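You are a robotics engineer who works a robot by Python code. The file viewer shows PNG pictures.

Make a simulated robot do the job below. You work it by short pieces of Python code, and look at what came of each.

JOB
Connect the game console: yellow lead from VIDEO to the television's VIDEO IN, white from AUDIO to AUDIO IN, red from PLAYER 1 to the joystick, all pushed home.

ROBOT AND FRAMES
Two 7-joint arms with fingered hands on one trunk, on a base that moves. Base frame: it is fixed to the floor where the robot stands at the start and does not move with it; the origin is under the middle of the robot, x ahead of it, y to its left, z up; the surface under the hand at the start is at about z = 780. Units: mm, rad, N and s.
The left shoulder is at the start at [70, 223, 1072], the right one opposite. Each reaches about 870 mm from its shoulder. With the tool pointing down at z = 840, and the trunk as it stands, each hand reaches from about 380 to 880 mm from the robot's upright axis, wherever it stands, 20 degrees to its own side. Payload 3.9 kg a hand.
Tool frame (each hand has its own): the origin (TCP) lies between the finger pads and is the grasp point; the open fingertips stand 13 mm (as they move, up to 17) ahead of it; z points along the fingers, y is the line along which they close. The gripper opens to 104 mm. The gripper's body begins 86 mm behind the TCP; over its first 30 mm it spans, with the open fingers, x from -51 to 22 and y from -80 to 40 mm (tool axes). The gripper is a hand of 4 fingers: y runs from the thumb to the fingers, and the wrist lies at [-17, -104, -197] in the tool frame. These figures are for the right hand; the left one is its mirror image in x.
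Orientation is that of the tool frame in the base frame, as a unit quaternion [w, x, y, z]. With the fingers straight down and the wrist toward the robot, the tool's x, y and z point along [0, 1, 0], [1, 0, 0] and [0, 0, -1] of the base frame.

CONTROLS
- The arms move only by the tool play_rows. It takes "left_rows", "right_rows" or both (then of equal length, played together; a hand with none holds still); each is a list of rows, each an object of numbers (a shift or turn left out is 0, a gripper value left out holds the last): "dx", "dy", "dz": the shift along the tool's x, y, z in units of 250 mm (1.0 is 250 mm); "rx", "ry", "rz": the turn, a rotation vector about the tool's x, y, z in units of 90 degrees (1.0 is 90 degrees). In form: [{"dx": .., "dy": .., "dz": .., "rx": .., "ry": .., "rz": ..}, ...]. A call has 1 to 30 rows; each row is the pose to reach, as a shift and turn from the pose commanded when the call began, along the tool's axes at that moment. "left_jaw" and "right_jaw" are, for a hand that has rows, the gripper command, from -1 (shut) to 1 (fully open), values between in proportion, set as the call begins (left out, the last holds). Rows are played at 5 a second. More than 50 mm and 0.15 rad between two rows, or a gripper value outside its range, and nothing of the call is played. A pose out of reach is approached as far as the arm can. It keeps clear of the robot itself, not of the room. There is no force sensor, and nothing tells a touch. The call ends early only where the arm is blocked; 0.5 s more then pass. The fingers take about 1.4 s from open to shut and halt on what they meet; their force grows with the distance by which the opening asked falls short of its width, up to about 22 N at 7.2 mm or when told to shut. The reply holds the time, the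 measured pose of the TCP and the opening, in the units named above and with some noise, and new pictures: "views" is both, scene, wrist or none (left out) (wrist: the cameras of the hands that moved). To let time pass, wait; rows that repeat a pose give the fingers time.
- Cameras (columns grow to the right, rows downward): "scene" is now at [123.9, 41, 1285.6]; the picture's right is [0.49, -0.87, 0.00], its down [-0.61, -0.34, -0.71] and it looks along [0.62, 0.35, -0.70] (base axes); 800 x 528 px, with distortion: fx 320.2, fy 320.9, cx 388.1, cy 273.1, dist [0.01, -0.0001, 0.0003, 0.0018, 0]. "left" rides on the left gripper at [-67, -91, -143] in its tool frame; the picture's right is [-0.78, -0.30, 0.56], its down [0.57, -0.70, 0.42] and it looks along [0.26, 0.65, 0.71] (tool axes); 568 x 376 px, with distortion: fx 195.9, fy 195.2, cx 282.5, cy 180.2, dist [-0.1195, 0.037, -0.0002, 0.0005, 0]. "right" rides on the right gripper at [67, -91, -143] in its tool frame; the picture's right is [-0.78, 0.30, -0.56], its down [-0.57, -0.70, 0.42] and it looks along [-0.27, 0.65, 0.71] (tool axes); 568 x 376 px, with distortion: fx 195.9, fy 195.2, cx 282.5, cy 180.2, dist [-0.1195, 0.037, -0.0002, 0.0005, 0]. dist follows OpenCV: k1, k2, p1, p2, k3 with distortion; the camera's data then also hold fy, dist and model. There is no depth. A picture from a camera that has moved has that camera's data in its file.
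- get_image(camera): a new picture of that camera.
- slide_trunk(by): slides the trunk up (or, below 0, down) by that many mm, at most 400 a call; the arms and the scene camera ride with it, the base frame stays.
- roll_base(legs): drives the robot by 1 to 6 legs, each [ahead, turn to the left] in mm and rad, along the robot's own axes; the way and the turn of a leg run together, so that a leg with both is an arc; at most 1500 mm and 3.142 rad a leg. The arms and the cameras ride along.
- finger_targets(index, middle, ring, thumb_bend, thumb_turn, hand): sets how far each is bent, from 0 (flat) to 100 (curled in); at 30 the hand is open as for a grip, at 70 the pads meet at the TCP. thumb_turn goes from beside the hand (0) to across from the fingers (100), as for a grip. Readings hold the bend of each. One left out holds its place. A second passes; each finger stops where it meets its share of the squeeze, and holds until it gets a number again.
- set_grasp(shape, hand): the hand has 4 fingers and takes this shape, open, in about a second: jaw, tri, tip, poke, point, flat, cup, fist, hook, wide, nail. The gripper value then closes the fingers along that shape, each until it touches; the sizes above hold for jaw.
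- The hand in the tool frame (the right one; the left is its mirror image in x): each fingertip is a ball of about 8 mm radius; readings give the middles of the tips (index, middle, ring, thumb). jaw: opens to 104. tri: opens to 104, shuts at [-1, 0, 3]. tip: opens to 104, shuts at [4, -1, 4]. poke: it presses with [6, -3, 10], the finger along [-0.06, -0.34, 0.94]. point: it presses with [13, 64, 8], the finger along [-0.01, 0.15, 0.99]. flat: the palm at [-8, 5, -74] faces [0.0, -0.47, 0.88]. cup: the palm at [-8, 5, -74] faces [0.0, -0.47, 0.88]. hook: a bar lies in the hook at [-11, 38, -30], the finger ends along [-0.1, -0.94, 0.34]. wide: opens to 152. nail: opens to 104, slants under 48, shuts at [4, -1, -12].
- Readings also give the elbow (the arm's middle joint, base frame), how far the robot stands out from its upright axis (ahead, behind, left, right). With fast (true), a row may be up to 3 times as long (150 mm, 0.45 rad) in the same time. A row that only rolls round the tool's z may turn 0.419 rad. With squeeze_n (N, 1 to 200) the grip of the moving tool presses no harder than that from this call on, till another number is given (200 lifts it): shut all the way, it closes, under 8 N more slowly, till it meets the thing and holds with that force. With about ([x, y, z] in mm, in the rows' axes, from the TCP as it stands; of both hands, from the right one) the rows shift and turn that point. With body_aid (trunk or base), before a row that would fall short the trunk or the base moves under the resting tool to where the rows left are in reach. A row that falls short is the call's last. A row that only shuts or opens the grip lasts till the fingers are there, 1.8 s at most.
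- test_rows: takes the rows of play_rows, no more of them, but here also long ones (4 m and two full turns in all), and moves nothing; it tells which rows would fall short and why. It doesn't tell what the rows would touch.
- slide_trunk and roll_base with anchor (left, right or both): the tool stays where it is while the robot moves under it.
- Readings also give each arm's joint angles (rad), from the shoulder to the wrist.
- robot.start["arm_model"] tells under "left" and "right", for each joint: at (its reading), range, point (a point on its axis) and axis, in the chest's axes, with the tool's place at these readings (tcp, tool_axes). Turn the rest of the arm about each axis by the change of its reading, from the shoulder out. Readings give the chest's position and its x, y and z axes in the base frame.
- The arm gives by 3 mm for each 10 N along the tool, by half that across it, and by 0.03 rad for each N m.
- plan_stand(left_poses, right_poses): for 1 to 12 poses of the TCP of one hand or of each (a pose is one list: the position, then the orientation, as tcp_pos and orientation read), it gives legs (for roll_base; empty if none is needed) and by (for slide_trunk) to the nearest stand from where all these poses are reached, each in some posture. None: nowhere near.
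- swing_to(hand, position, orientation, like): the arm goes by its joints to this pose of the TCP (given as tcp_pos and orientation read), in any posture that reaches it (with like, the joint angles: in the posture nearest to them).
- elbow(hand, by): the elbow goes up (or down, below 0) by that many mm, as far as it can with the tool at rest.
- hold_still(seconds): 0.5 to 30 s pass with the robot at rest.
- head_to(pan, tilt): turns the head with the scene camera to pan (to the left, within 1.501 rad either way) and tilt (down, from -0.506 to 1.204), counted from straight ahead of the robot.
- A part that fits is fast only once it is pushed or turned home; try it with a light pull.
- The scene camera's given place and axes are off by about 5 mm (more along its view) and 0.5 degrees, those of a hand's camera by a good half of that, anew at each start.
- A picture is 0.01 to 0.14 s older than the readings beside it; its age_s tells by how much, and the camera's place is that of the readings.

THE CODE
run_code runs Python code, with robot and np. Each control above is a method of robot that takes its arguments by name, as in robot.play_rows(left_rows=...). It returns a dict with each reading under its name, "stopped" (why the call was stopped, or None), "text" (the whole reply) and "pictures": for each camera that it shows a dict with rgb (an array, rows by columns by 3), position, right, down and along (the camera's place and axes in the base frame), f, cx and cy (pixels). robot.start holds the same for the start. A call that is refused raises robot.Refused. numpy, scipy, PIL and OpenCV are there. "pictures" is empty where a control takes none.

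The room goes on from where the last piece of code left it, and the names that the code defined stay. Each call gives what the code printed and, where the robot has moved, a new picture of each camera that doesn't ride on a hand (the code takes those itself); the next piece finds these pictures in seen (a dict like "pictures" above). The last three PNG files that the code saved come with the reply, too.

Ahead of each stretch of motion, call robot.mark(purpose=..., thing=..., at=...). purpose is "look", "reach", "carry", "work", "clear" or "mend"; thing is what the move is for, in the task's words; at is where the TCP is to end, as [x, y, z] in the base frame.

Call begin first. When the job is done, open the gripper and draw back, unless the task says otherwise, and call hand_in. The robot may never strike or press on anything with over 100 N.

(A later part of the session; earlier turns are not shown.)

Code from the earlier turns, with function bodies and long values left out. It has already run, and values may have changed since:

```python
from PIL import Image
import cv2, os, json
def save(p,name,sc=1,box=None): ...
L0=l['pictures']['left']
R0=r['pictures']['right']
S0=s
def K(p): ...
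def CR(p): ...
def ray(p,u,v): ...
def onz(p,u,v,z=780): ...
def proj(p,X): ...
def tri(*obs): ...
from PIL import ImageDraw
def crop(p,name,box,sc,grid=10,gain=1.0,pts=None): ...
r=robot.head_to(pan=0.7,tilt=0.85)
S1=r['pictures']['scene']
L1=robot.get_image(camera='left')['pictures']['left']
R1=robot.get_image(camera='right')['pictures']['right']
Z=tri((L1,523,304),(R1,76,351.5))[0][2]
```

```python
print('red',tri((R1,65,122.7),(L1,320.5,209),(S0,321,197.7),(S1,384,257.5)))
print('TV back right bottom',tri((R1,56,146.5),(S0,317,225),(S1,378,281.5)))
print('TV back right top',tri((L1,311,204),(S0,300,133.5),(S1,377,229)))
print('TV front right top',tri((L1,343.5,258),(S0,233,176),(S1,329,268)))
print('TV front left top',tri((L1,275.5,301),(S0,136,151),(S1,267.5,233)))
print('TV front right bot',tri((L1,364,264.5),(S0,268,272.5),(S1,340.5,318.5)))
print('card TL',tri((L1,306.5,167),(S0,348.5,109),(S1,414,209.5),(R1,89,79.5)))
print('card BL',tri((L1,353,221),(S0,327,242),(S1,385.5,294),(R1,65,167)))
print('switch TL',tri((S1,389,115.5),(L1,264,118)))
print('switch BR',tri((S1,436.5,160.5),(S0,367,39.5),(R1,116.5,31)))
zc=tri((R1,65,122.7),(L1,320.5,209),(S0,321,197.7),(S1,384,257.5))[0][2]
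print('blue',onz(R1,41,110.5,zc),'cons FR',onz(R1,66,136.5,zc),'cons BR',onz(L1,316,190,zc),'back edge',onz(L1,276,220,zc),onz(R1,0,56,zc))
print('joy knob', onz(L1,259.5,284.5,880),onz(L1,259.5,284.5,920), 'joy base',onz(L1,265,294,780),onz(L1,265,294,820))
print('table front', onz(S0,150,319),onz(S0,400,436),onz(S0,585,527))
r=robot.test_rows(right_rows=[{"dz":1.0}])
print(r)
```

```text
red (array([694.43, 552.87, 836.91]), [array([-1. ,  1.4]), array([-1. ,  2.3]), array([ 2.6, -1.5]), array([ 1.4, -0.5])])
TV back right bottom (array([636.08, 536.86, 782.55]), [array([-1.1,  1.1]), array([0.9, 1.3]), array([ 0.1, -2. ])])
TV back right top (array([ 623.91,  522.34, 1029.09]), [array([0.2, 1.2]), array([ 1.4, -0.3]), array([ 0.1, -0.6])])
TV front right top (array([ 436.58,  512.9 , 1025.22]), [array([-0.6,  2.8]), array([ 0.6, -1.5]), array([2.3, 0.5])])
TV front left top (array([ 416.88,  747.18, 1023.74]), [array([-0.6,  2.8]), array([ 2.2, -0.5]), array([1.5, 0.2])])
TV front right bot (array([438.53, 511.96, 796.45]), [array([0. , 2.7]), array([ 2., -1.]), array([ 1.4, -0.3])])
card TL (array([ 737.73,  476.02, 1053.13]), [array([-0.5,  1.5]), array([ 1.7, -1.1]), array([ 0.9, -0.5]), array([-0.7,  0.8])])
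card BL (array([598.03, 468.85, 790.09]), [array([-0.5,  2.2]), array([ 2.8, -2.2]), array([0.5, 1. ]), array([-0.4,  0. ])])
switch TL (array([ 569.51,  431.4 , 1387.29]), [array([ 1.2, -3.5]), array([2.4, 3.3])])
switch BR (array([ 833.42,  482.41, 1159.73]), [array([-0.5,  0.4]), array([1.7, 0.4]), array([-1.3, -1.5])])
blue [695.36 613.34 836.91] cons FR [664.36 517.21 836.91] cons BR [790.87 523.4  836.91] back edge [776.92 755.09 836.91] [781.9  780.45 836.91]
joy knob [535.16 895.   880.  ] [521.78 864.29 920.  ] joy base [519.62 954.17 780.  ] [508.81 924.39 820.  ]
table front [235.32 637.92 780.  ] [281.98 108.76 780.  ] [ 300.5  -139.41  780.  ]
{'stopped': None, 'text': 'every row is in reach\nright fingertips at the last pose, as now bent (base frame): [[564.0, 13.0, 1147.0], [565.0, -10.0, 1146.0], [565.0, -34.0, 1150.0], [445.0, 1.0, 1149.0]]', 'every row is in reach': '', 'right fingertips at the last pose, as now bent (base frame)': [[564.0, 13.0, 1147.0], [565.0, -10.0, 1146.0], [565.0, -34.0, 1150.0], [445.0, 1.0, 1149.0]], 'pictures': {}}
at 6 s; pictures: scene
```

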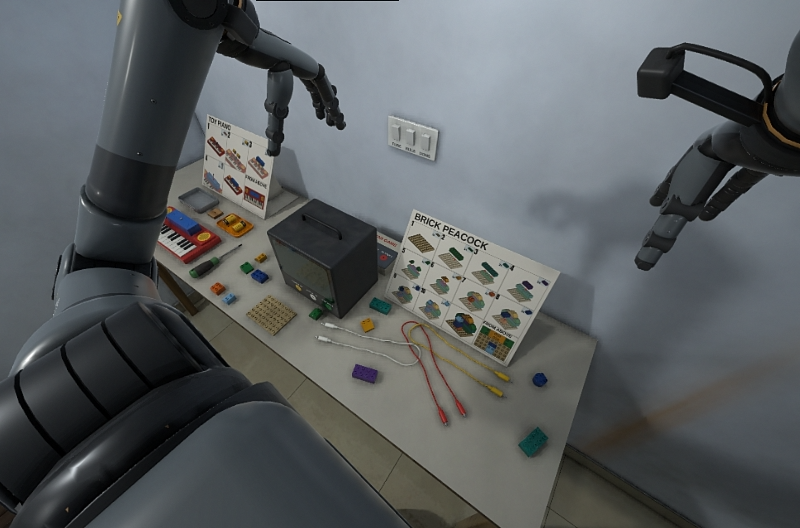

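```python
lib=r'''
import numpy as np
from scipy.spatial.transform import Rotation as Rot
from scipy.optimize import least_squares
def q2R(q): return Rot.from_quat([q[1],q[2],q[3],q[0]]).as_matrix()
def R2q(R):
    q=Rot.from_matrix(R).as_quat(); return [float(q[3]),float(q[0]),float(q[1]),float(q[2])]
def rod(a,t):
    a=np.asarray(a,float);a=a/np.linalg.norm(a);Kx=np.array([[0,-a[2],a[1]],[a[2],0,-a[0]],[-a[1],a[0],0]])
    return np.eye(3)+np.sin(t)*Kx+(1-np.cos(t))*Kx@Kx
def Rz(t): return rod([0,0,1],t)
def unit(v): v=np.asarray(v,float); return v/np.linalg.norm(v)
class Arm:
    def __init__(s,m):
        s.at=np.array(m['at']);s.rng=np.array(m['range']);s.pt=np.array(m['point']);s.ax=np.array([unit(a) for a in m['axis']])
        s.tcp=np.array(m['tcp']);u,_,vt=np.linalg.svd(np.array(m['tool_axes']).T);s.R=u@vt
    def fk(s,q):
        R=np.eye(3);t=np.zeros(3);P=[];A=[]
        for i in range(7):
            P.append(R@s.pt[i]+t);A.append(R@s.ax[i])
            Ri=rod(s.ax[i],q[i]-s.at[i]);t=t+R@(s.pt[i]-Ri@s.pt[i]);R=R@Ri
        return R@s.tcp+t,R@s.R,np.array(P),np.array(A)
    def ik(s,p,R,q0,it=60,margin=0.03):
        q=np.array(q0,float)
        for k in range(it):
            pp,RR,P,A=s.fk(q)
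            e=np.r_[(p-pp)/250,Rot.from_matrix(R@RR.T).as_rotvec()]
            if np.abs(e).max()<4e-4: return q,True
            J=np.vstack([np.cross(A,pp-P).T/250,A.T])
            for _ in range(3):
                dq=J.T@np.linalg.solve(J@J.T+2e-3*np.eye(6),e)
                bad=((q>=s.rng[:,1]-margin-1e-9)&(dq>0))|((q<=s.rng[:,0]+margin+1e-9)&(dq<0))
                if not bad.any(): break
                J[:,bad]=0
            m=np.abs(dq).max()
            if m>0.4: dq*=0.4/m
            q=np.clip(q+dq,s.rng[:,0]+margin,s.rng[:,1]-margin)
        return q,False
'''
exec(lib)
ARM={h:Arm(robot.start['arm_model'][h]) for h in('left','right')}
st=robot.start
for h in ARM:
    p,R,P,A=ARM[h].fk(st[h+'_joint angles'])
    print(h,p,P,np.linalg.norm(P[3]-P[1]),np.linalg.norm(P[5]-P[3]),R.T@(P[5]-p),R.T@(P[6]-p))
# overlay on S0
c=np.array(st['chest position'])
im=Image.fromarray(S0['rgb']).resize((1600,1056),Image.LANCZOS);d=ImageDraw.Draw(im)
def circ(pic,X,r,d,sc=2,col=(255,0,0)):
    v=np.array(X)-pic['position'];z=v@pic['along']
    if z<30: return
    D=np.linalg.norm(v)
    if D<r+5: return
    n=v/D;e1=unit(np.cross(n,[0.1,0.2,1]));e2=np.cross(n,e1)
    pts=[X+r*(np.cos(t)*e1+np.sin(t)*e2)/np.sqrt(1-(r/D)**2) for t in np.linspace(0,6.283,25)]
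    if min((np.array(pts)-pic['position'])@pic['along'])<10: return
    uv=(proj(pic,pts)+.5)*sc
    d.line([tuple(x) for x in uv],fill=col)
for h,m in(('left',-1),('right',1)):
    p,R,P,A=ARM[h].fk(st[h+'_joint angles']);p=p+c;P=P+c
    circ(S0,P[5],45,d);circ(S0,P[6],35,d,col=(0,255,0))
    for t in(0.3,0.6): circ(S0,P[5]*(1-t)+t*P[3],45,d)
    circ(S0,p+R@[67*m,-91,-143],20,d,col=(255,255,0))
    for f in st[h+'_fingertips']: circ(S0,p+R@f,8,d,col=(0,255,255))
im.save('a.png')
```

```text
left [403.35 452.27 -22.45] [[  69.8   153.4     0.1 ]
 [  70.01  222.9     0.1 ]
 [  70.43  300.36  -38.97]
 [  91.67  490.8  -110.73]
 [ 161.53  483.52  -22.09]
 [ 298.87  469.4   173.97]
 [ 331.98  469.33  130.09]] 290.72825906048064 352.7691210501854 [  16.83 -104.36 -196.52] [  16.82  -71.27 -152.61]
right [504.87   1.15 -22.2 ] [[  69.8  -153.7     0.1 ]
 [  90.3  -216.81   20.78]
 [ 161.94 -262.18   39.11]
 [ 341.81 -343.43   93.04]
 [ 393.47 -252.5   135.94]
 [ 400.43  -15.91  174.4 ]
 [ 433.52  -15.84  130.4 ]] 290.70792846728193 342.5254236187501 [ -16.79 -104.46 -196.62] [ -16.79  -71.37 -152.61]
at 6 s; pictures: a.png
```

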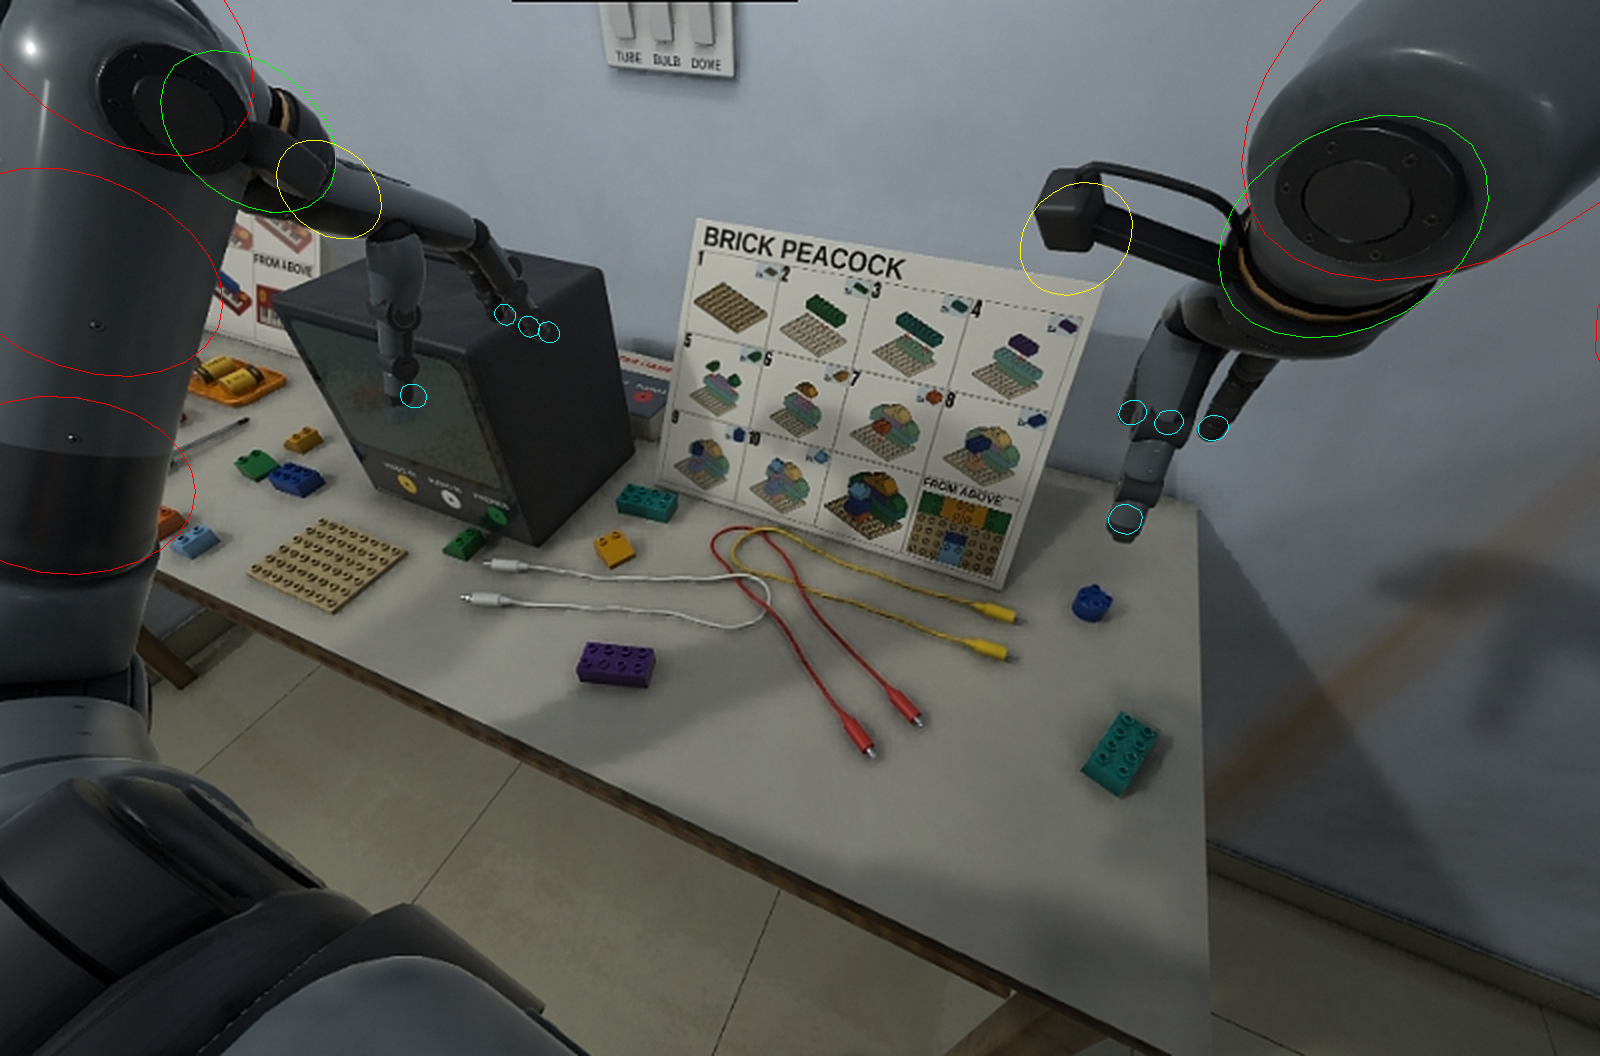

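```python
robot.mark(purpose="look",thing="table edge and floor on the way to the television",at=[403,452,1399])
r=robot.head_to(pan=0.45,tilt=1.2)
S2=r['pictures']['scene']
print({k:v for k,v in S2.items() if k!='rgb'})
crop(S2,'a.png',(0,0,800,528),2,50,1.5,pts=proj(S2,[[x,0,780] for x in(50,100,150,200,250)]))
```

```text
{'position': array([ 101.9,   25.2, 1605. ]), 'right': array([ 0.43, -0.9 ,  0.  ]), 'down': array([-0.84, -0.4 , -0.36]), 'along': array([ 0.33,  0.16, -0.93]), 'f': 320.2, 'cx': 388.1, 'cy': 273.1, 'fy': 320.9, 'dist': array([ 0.01, -0.  ,  0.  ,  0.  ,  0.  ]), 'model': 'radial', 'age_s': 0.027}
at 7 s; pictures: scene, a.png
```

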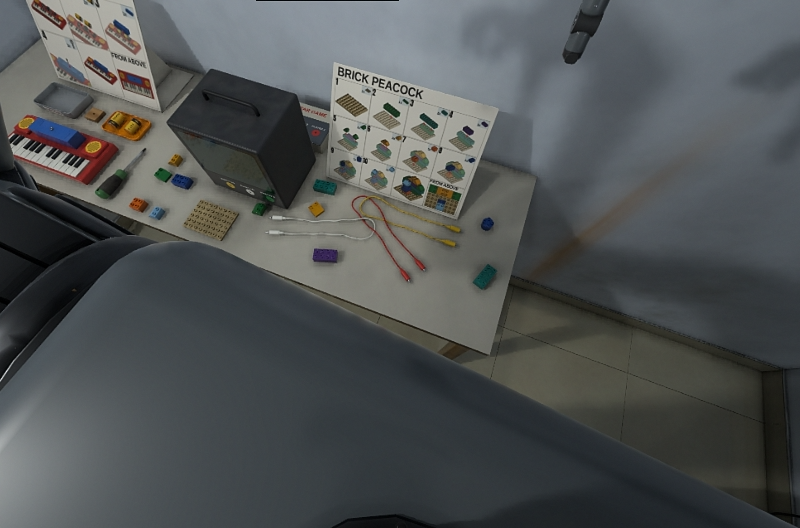

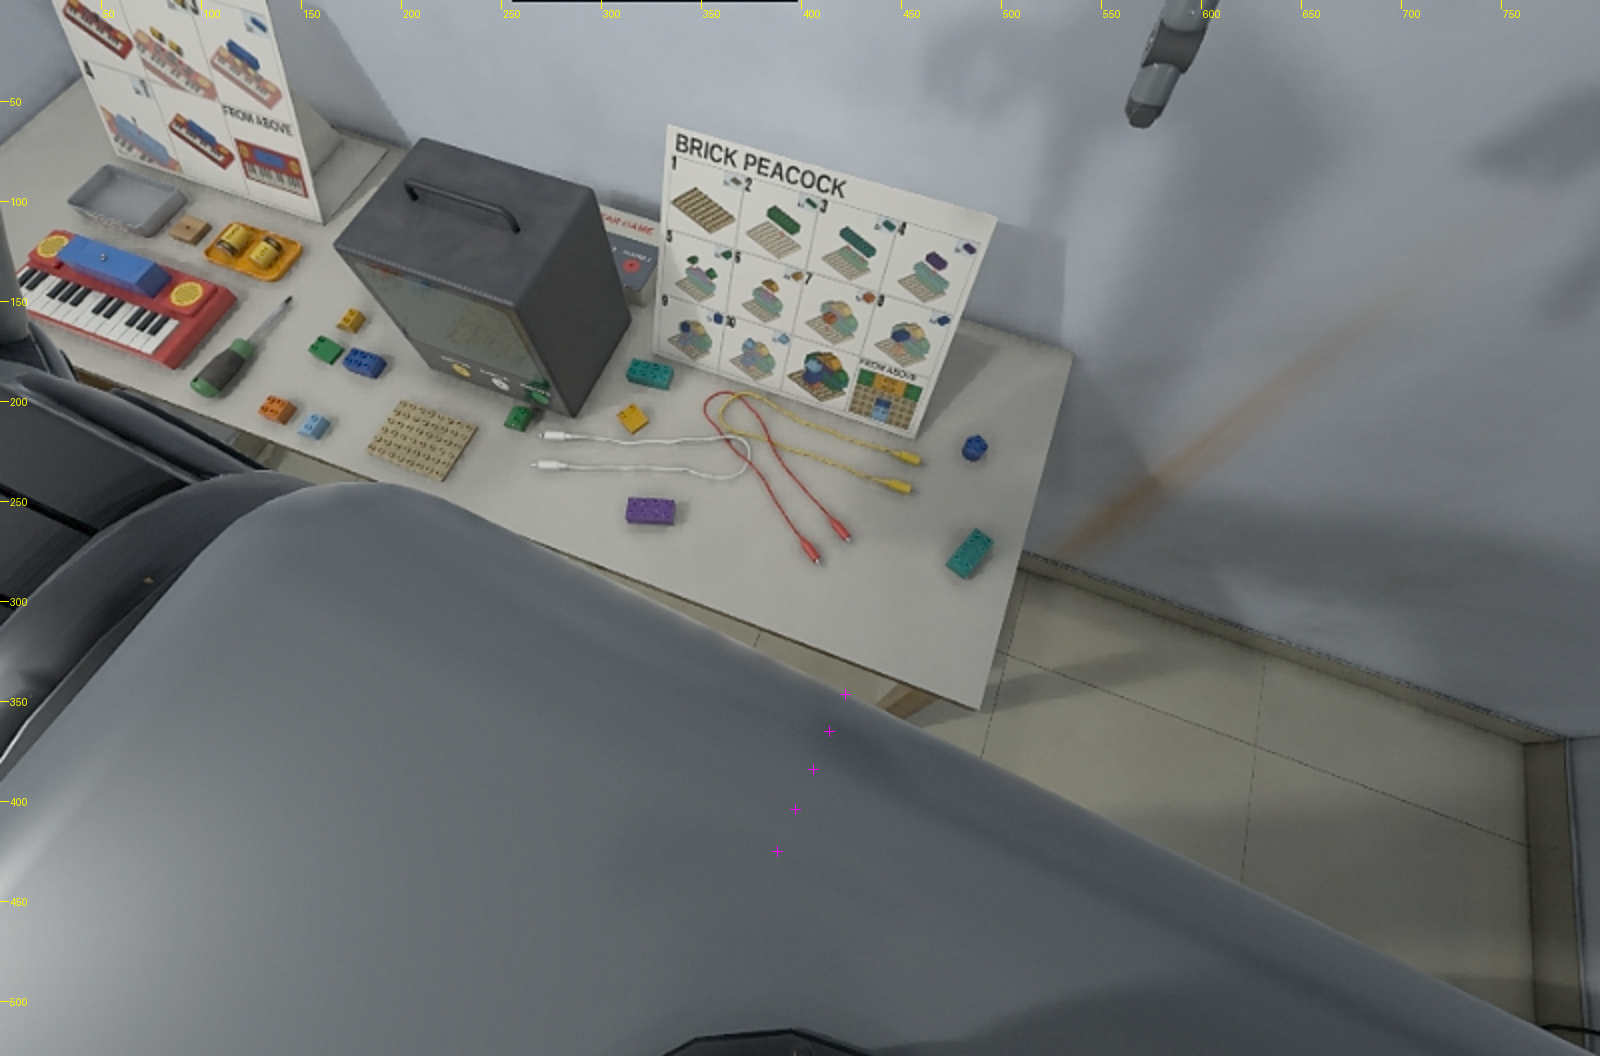

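```python
robot.mark(purpose="reach",thing="stand in front of the television and game console",at=[549,792,1399])
r=robot.roll_base(legs=[[0,1.508],[481,0],[0,-1.808]])
print(r['text'])
S3=r['pictures']['scene']
L3=robot.get_image(camera='left')['pictures']['left'];R3=robot.get_image(camera='right')['pictures']['right']
ST3=r
save(S3,'s.png',2);save(L3,'l.png',2);save(R3,'r.png',2)
```

```text
time: 18.6
left_tcp_pos: [597.3, 758.8, 1399.1]
left_orientation: [0.0, 0.83, 0.558, -0.001]
left_width: 103.7
left_shape: jaw
left_bend: [30.0, 30.0, 30.0, 30.0, 98.0]
left_fingertips: [[-12.4, 59.1, 3.1], [10.4, 60.2, 4.1], [35.3, 59.9, -0.6], [-0.2, -60.3, 1.6]]
left_joint angles: [0.007, 1.105, 0.819, 2.255, 1.351, -1.895, 0.335]
left_elbow: [321.3, 913.3, 1310.5]
right_tcp_pos: [521.4, 302.8, 1399.7]
right_orientation: [0.0, 0.829, 0.559, 0.0]
right_width: 103.6
right_shape: jaw
right_bend: [30.0, 30.0, 30.0, 30.0, 98.0]
right_fingertips: [[12.0, 58.8, 2.9], [-10.6, 59.6, 3.9], [-35.0, 59.3, -0.2], [0.8, -59.8, 0.7]]
right_joint angles: [1.632, 0.897, -0.962, 1.799, -1.885, 1.684, -1.953]
right_elbow: [242.2, 46.1, 1512.4]
trunk travel left (down, up): [-875.0, 65.0]
robot x, y, heading: [55.1, 494.1, -0.382]
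stands out: [583.0, 244.0, 563.0, 412.0]
chest position: [52.7, 492.0, 1422.2]
chest axes: [[0.9267, -0.3757, -0.0001], [0.3757, 0.9267, -0.0001], [0.0002, 0.0, 1.0]]
head pan, tilt: [0.449, 1.199]
at 19 s; pictures: scene, s.png, l.png, r.png
```

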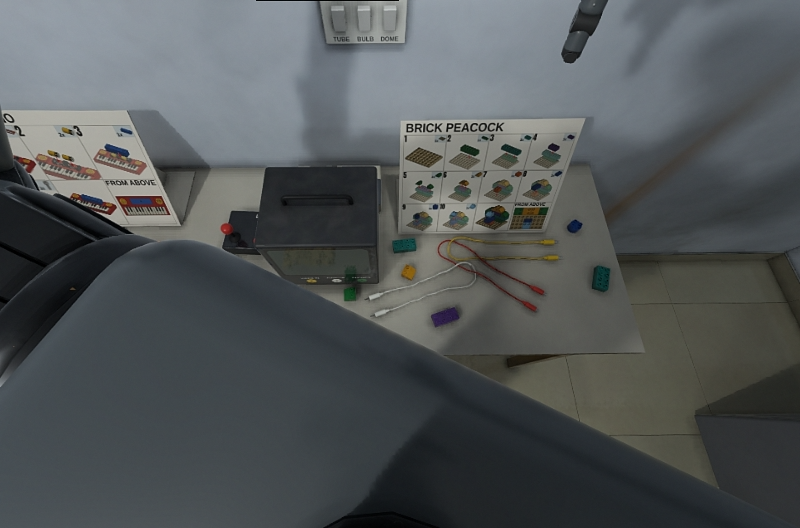

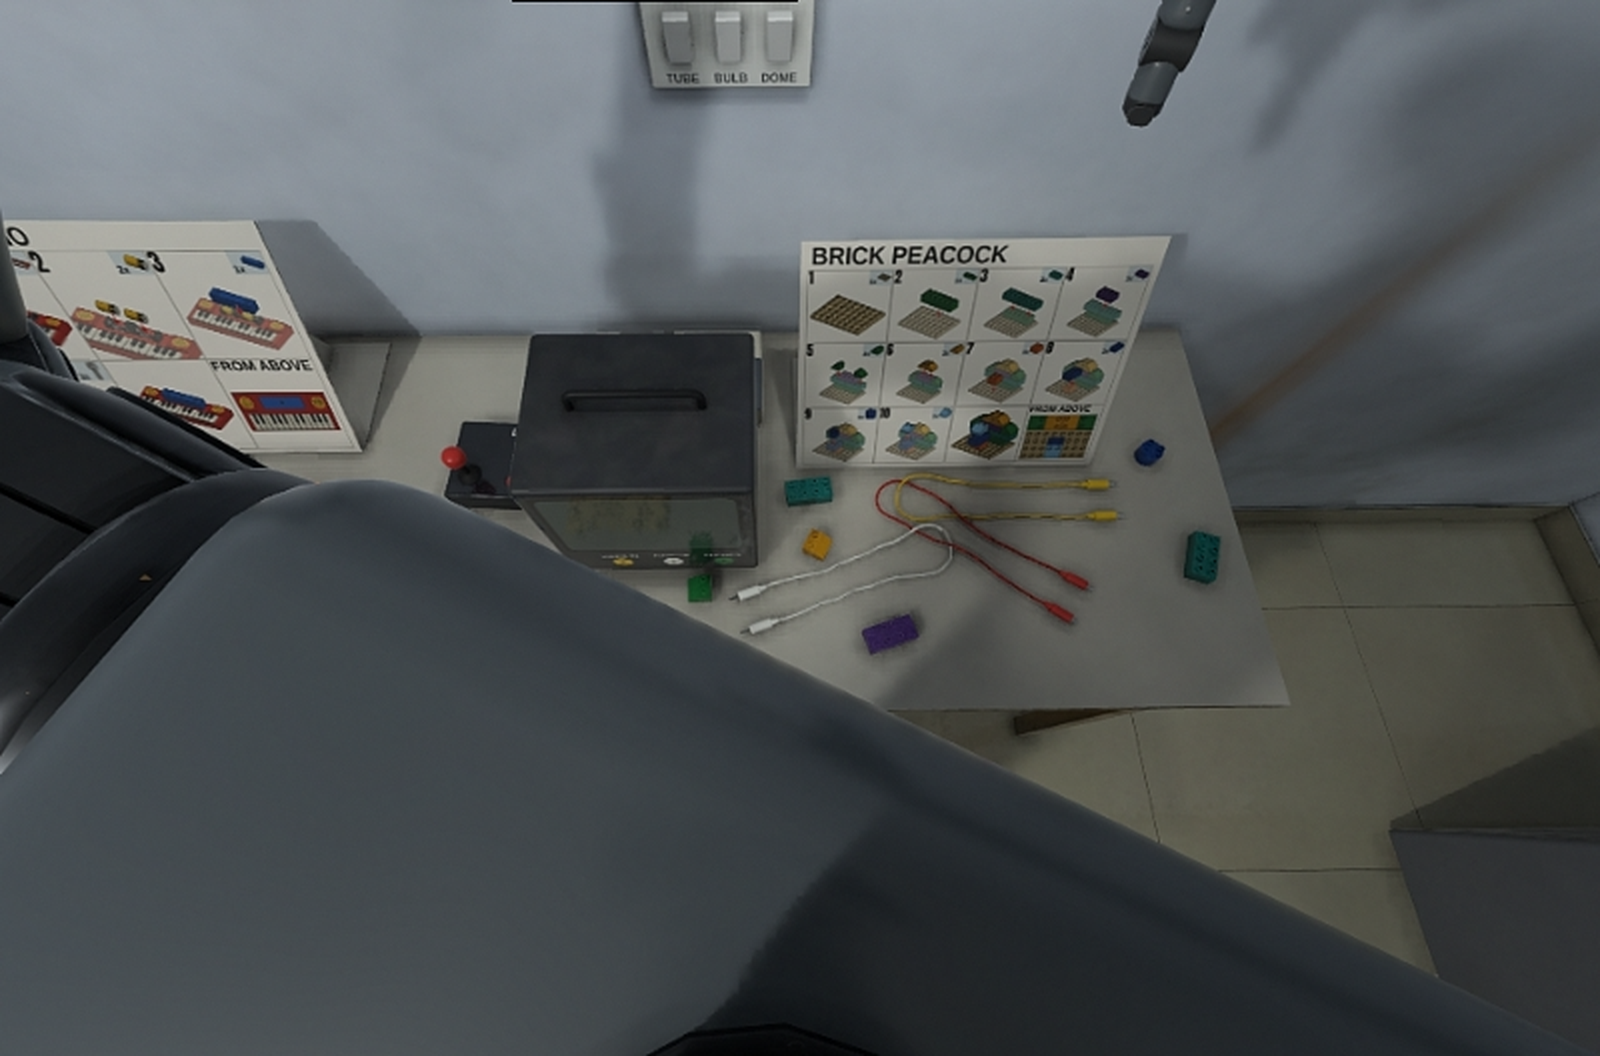

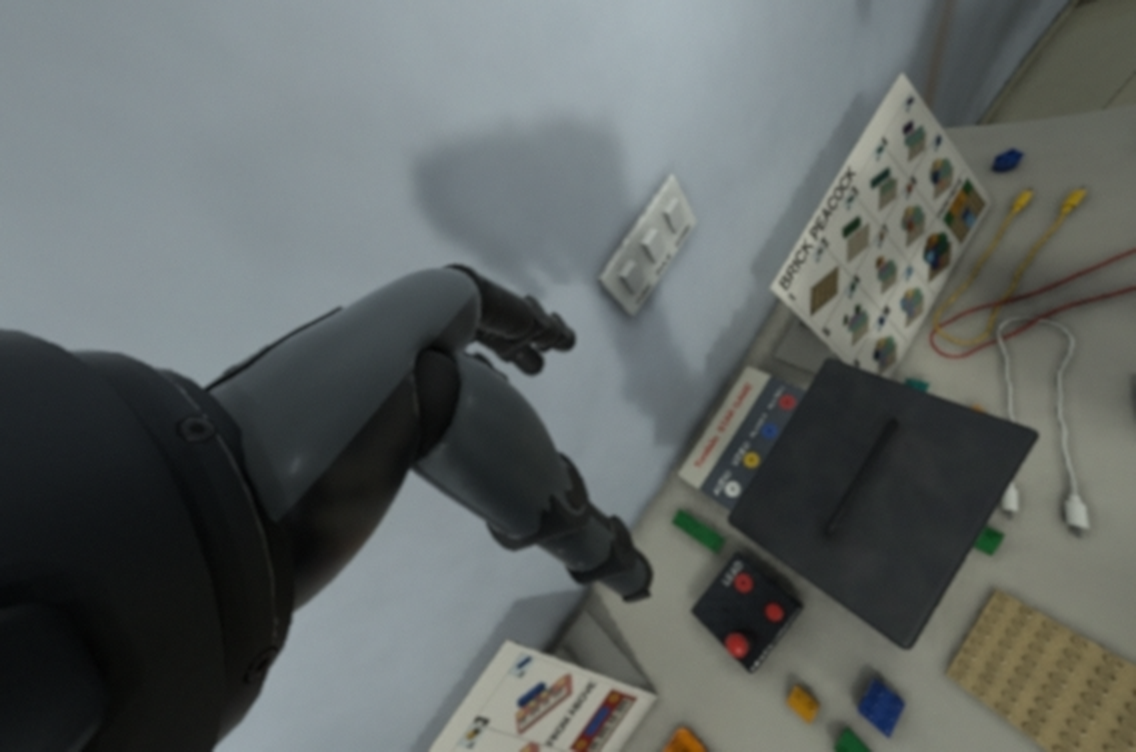

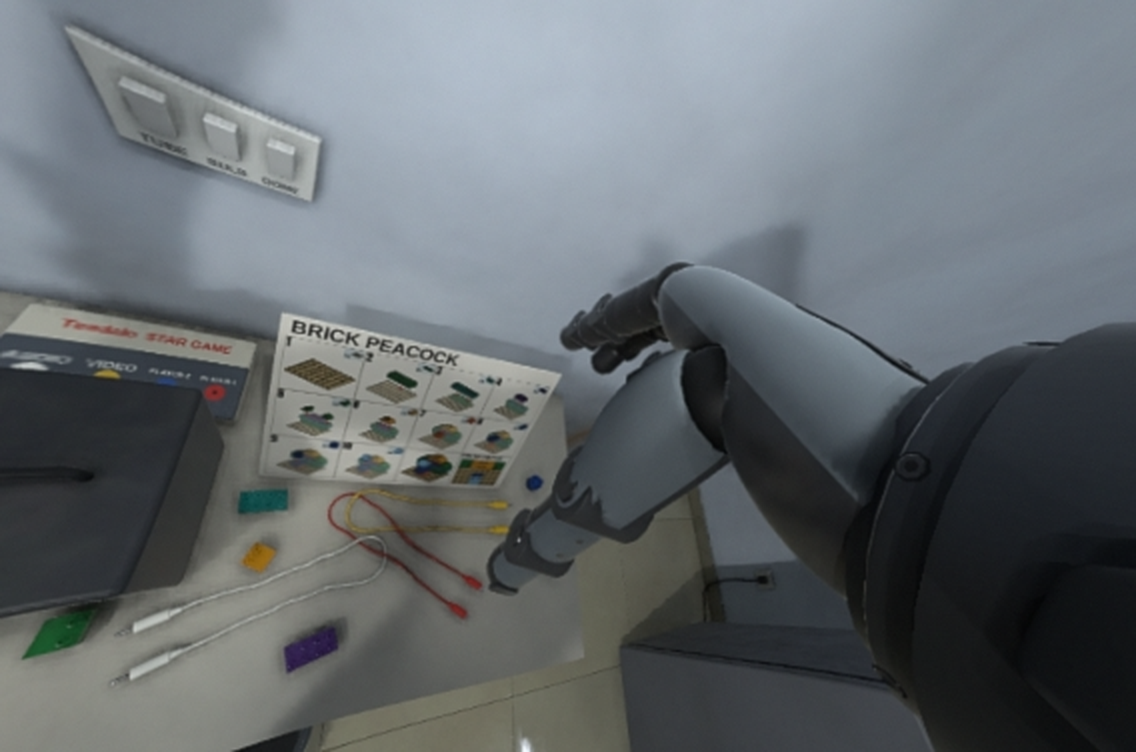

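```python
def stack(cam,n=8):
    ps=[robot.get_image(camera=cam)['pictures'][cam] for _ in range(n)]
    p=dict(ps[0]);p['rgb']=np.round(np.mean([x['rgb'].astype(float) for x in ps],0)).astype(np.uint8)
    for k in('position','right','down','along'): p[k]=np.mean([x[k] for x in ps],0)
    p['sd']=np.std([x['position'] for x in ps],0);p['sda']=np.std([x['along'] for x in ps],0)
    return p
L3=stack('left',6);R3=stack('right',6);S3=stack('scene',6)
print(L3['sd'],L3['sda']*1000,S3['sd'],S3['sda']*1000)
crop(L3,'a.png',(320,165,460,345),7,10,1.3)
crop(R3,'b.png',(0,140,270,350),5,10,1.3)
crop(S3,'c.png',(350,225,570,335),7,10,1.3)
```

```text
[0. 0. 0.] [0. 0. 0.] [0. 0. 0.] [0. 0. 0.]
at 19 s; pictures: a.png, b.png, c.png
```

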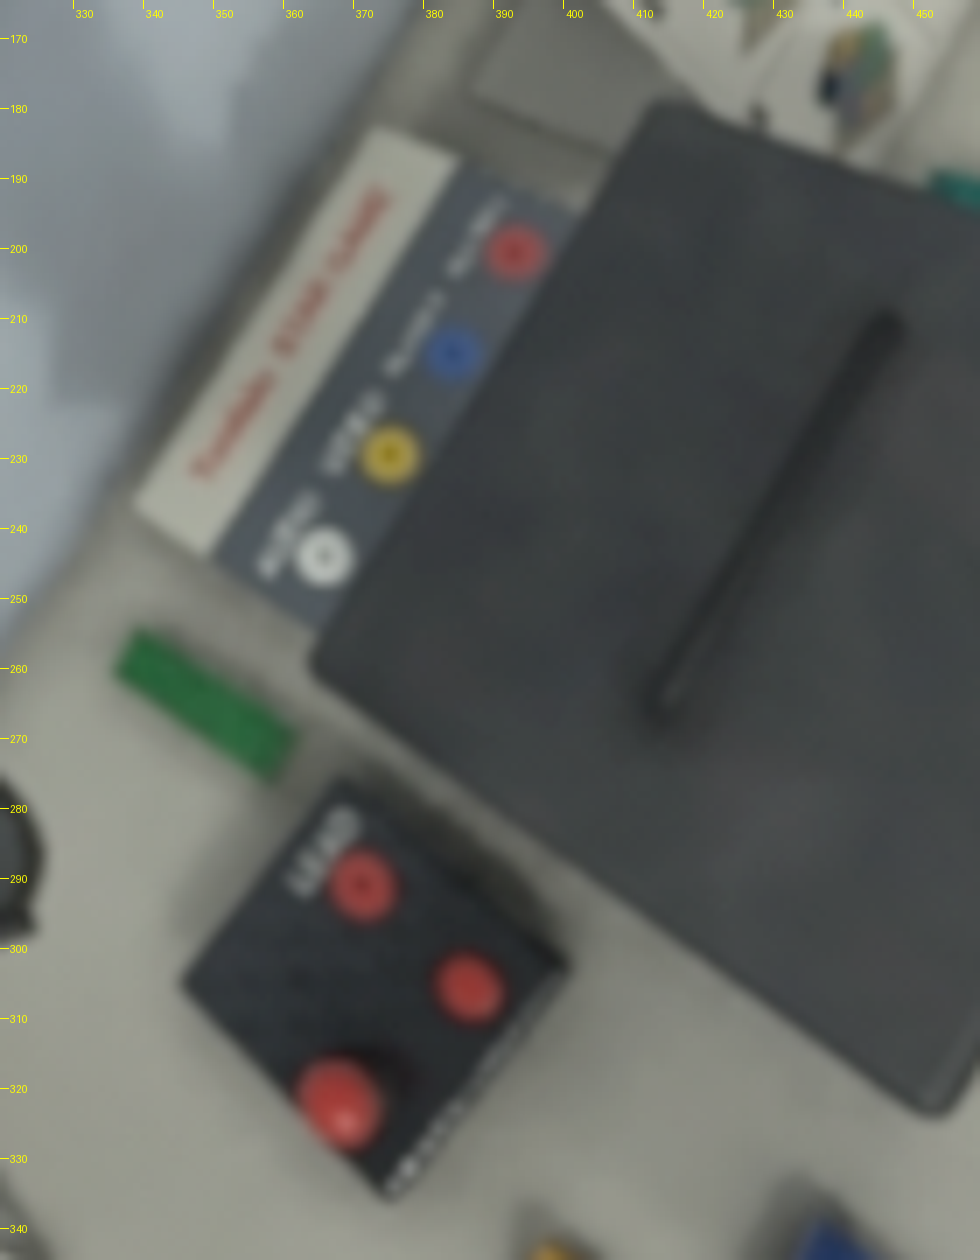

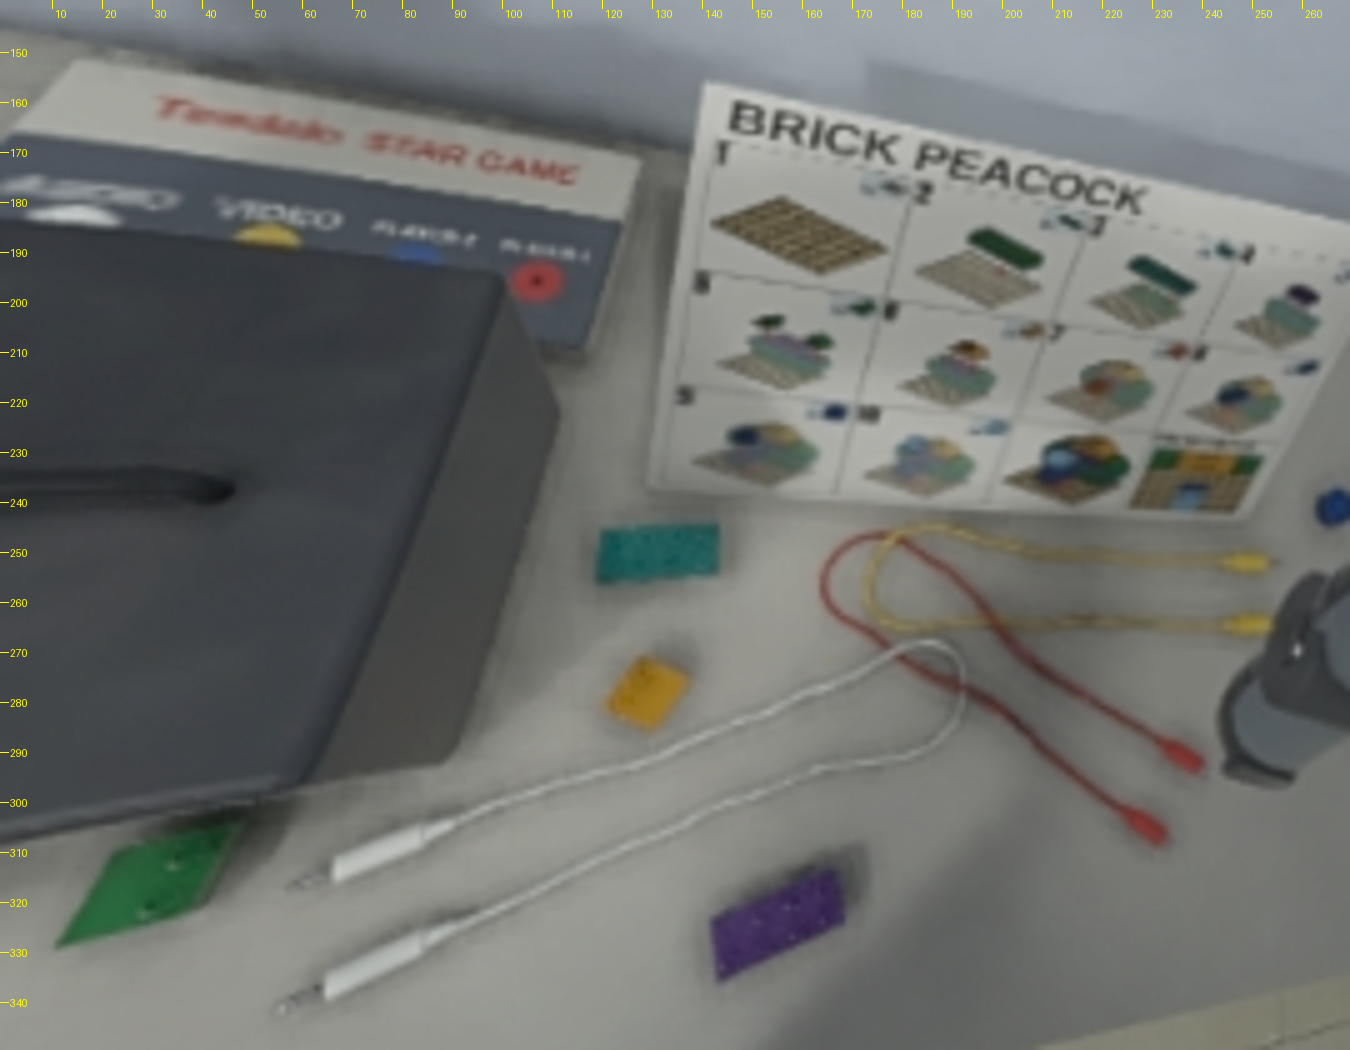

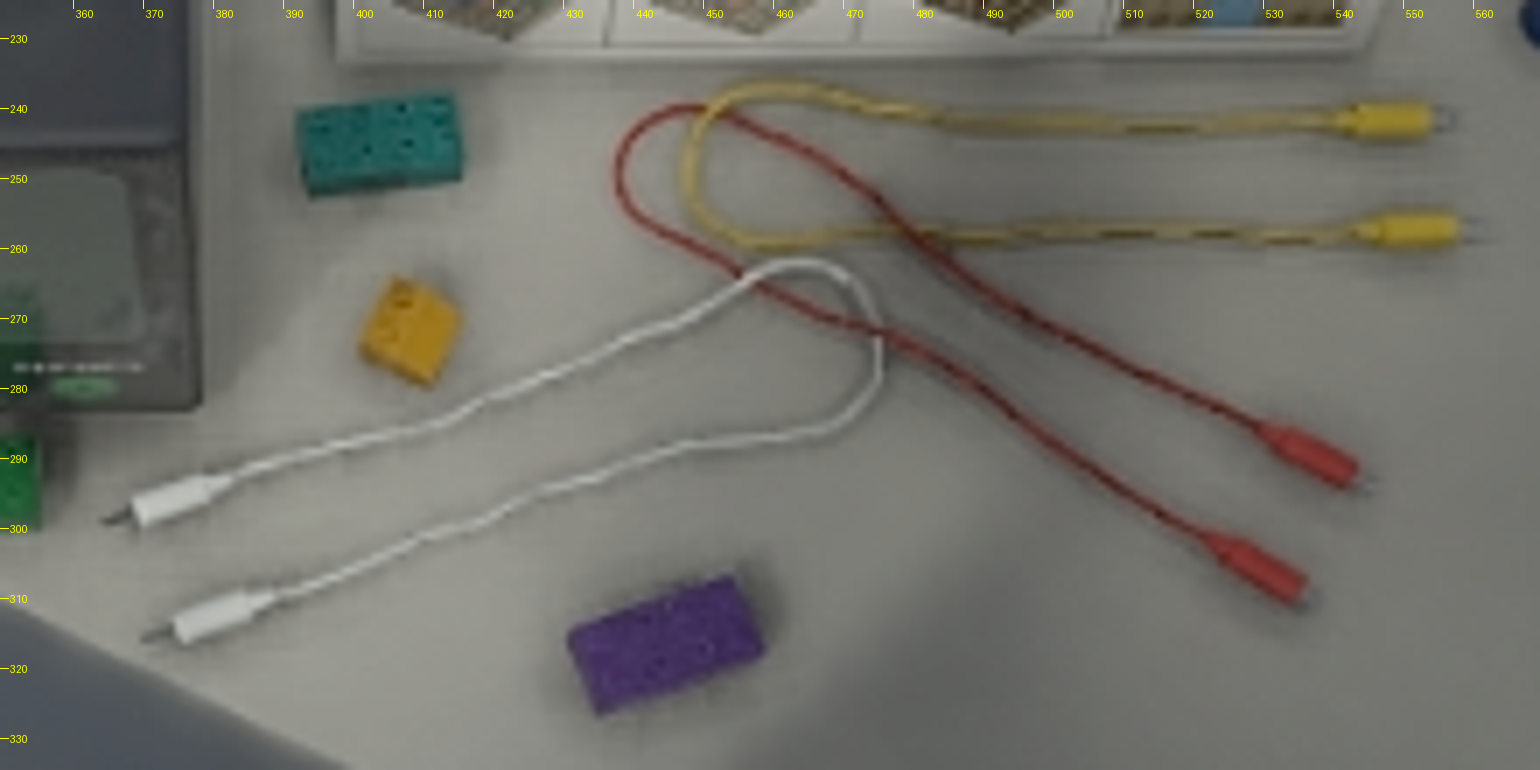

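```python
VIEWS={}
def addview(name,p,cam,stand=1): 
    VIEWS[name]=dict(p=p,cam=cam,stand=stand)
for n,p in dict(S0=S0,S1=S1,S2=S2,L0=L0,L1=L1,R0=R0,R1=R1).items(): addview(n,p,{'S':'scene','L':'left','R':'right'}[n[0]],0)
for n,p in dict(S3=S3,L3=L3,R3=R3).items(): addview(n,p,{'S':'scene','L':'left','R':'right'}[n[0]],1)
TL=tri((S0,348.5,109),(S3,400.5,120.5),(R1,89,79.5),(L3,385,144))
TR=tri((S0,552,141.5),(S3,586,117.5),(R0,298.5,74.5),(L3,451,36))
BL=tri((S0,327,242),(S3,397.5,233),(R1,65,167),(R3,129,237.5))
BR=tri((S0,502,294),(S3,544.5,232),(R0,215,192.5),(L0,458,73.5))
print(TL,TR,BL,BR,sep='\n')
def planewarp(p,o,e1,e2,w,h,res=1.0):
    a,b=np.meshgrid(np.arange(w)*res,np.arange(h)*res)
    X=o+a[...,None]*e1+b[...,None]*e2
    uv=proj(p,X.reshape(-1,3)).reshape(h,w,2).astype(np.float32)
    return cv2.remap(p['rgb'],uv[...,0],uv[...,1],cv2.INTER_CUBIC),uv
e1=unit(TR[0]-TL[0]+BR[0]-BL[0]);e2=BL[0]-TL[0]+BR[0]-TR[0];e2=unit(e2-e1*(e2@e1));o=TL[0]-15*e1-15*e2
CARD=(o,e1,e2)
W={n:planewarp(v['p'],o,e1,e2,450,330) for n,v in VIEWS.items()}
ims=[W[n][0] for n in W]+[np.zeros((330,450,3),np.uint8)]*2
Image.fromarray(np.vstack([np.hstack(ims[i*4:i*4+4]) for i in range(3)])).save('a.png');print(list(W))
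```

```text
(array([ 742.09,  482.76, 1049.89]), [array([ 0.4, -0.6]), array([1.4, 1.5]), array([-1.4, -0.6]), array([-1.2,  0.1])])
(array([ 774.57,   64.65, 1049.3 ]), [array([ 0.2, -0.8]), array([0.9, 2. ]), array([-0.3, -0.9]), array([-1.3,  0.4])])
(array([601.48, 475.76, 779.46]), [array([ 1.9, -0.5]), array([0.6, 0.9]), array([-0.5, -0.4]), array([-1.5,  0.2])])
(array([628.2 ,  52.2 , 788.38]), [array([-0.8, -0.5]), array([1.9, 0.5]), array([-0.2,  1.4]), array([-3.4,  0.8])])
['S0', 'S1', 'S2', 'L0', 'L1', 'R0', 'R1', 'S3', 'L3', 'R3']
at 19 s; pictures: a.png
```

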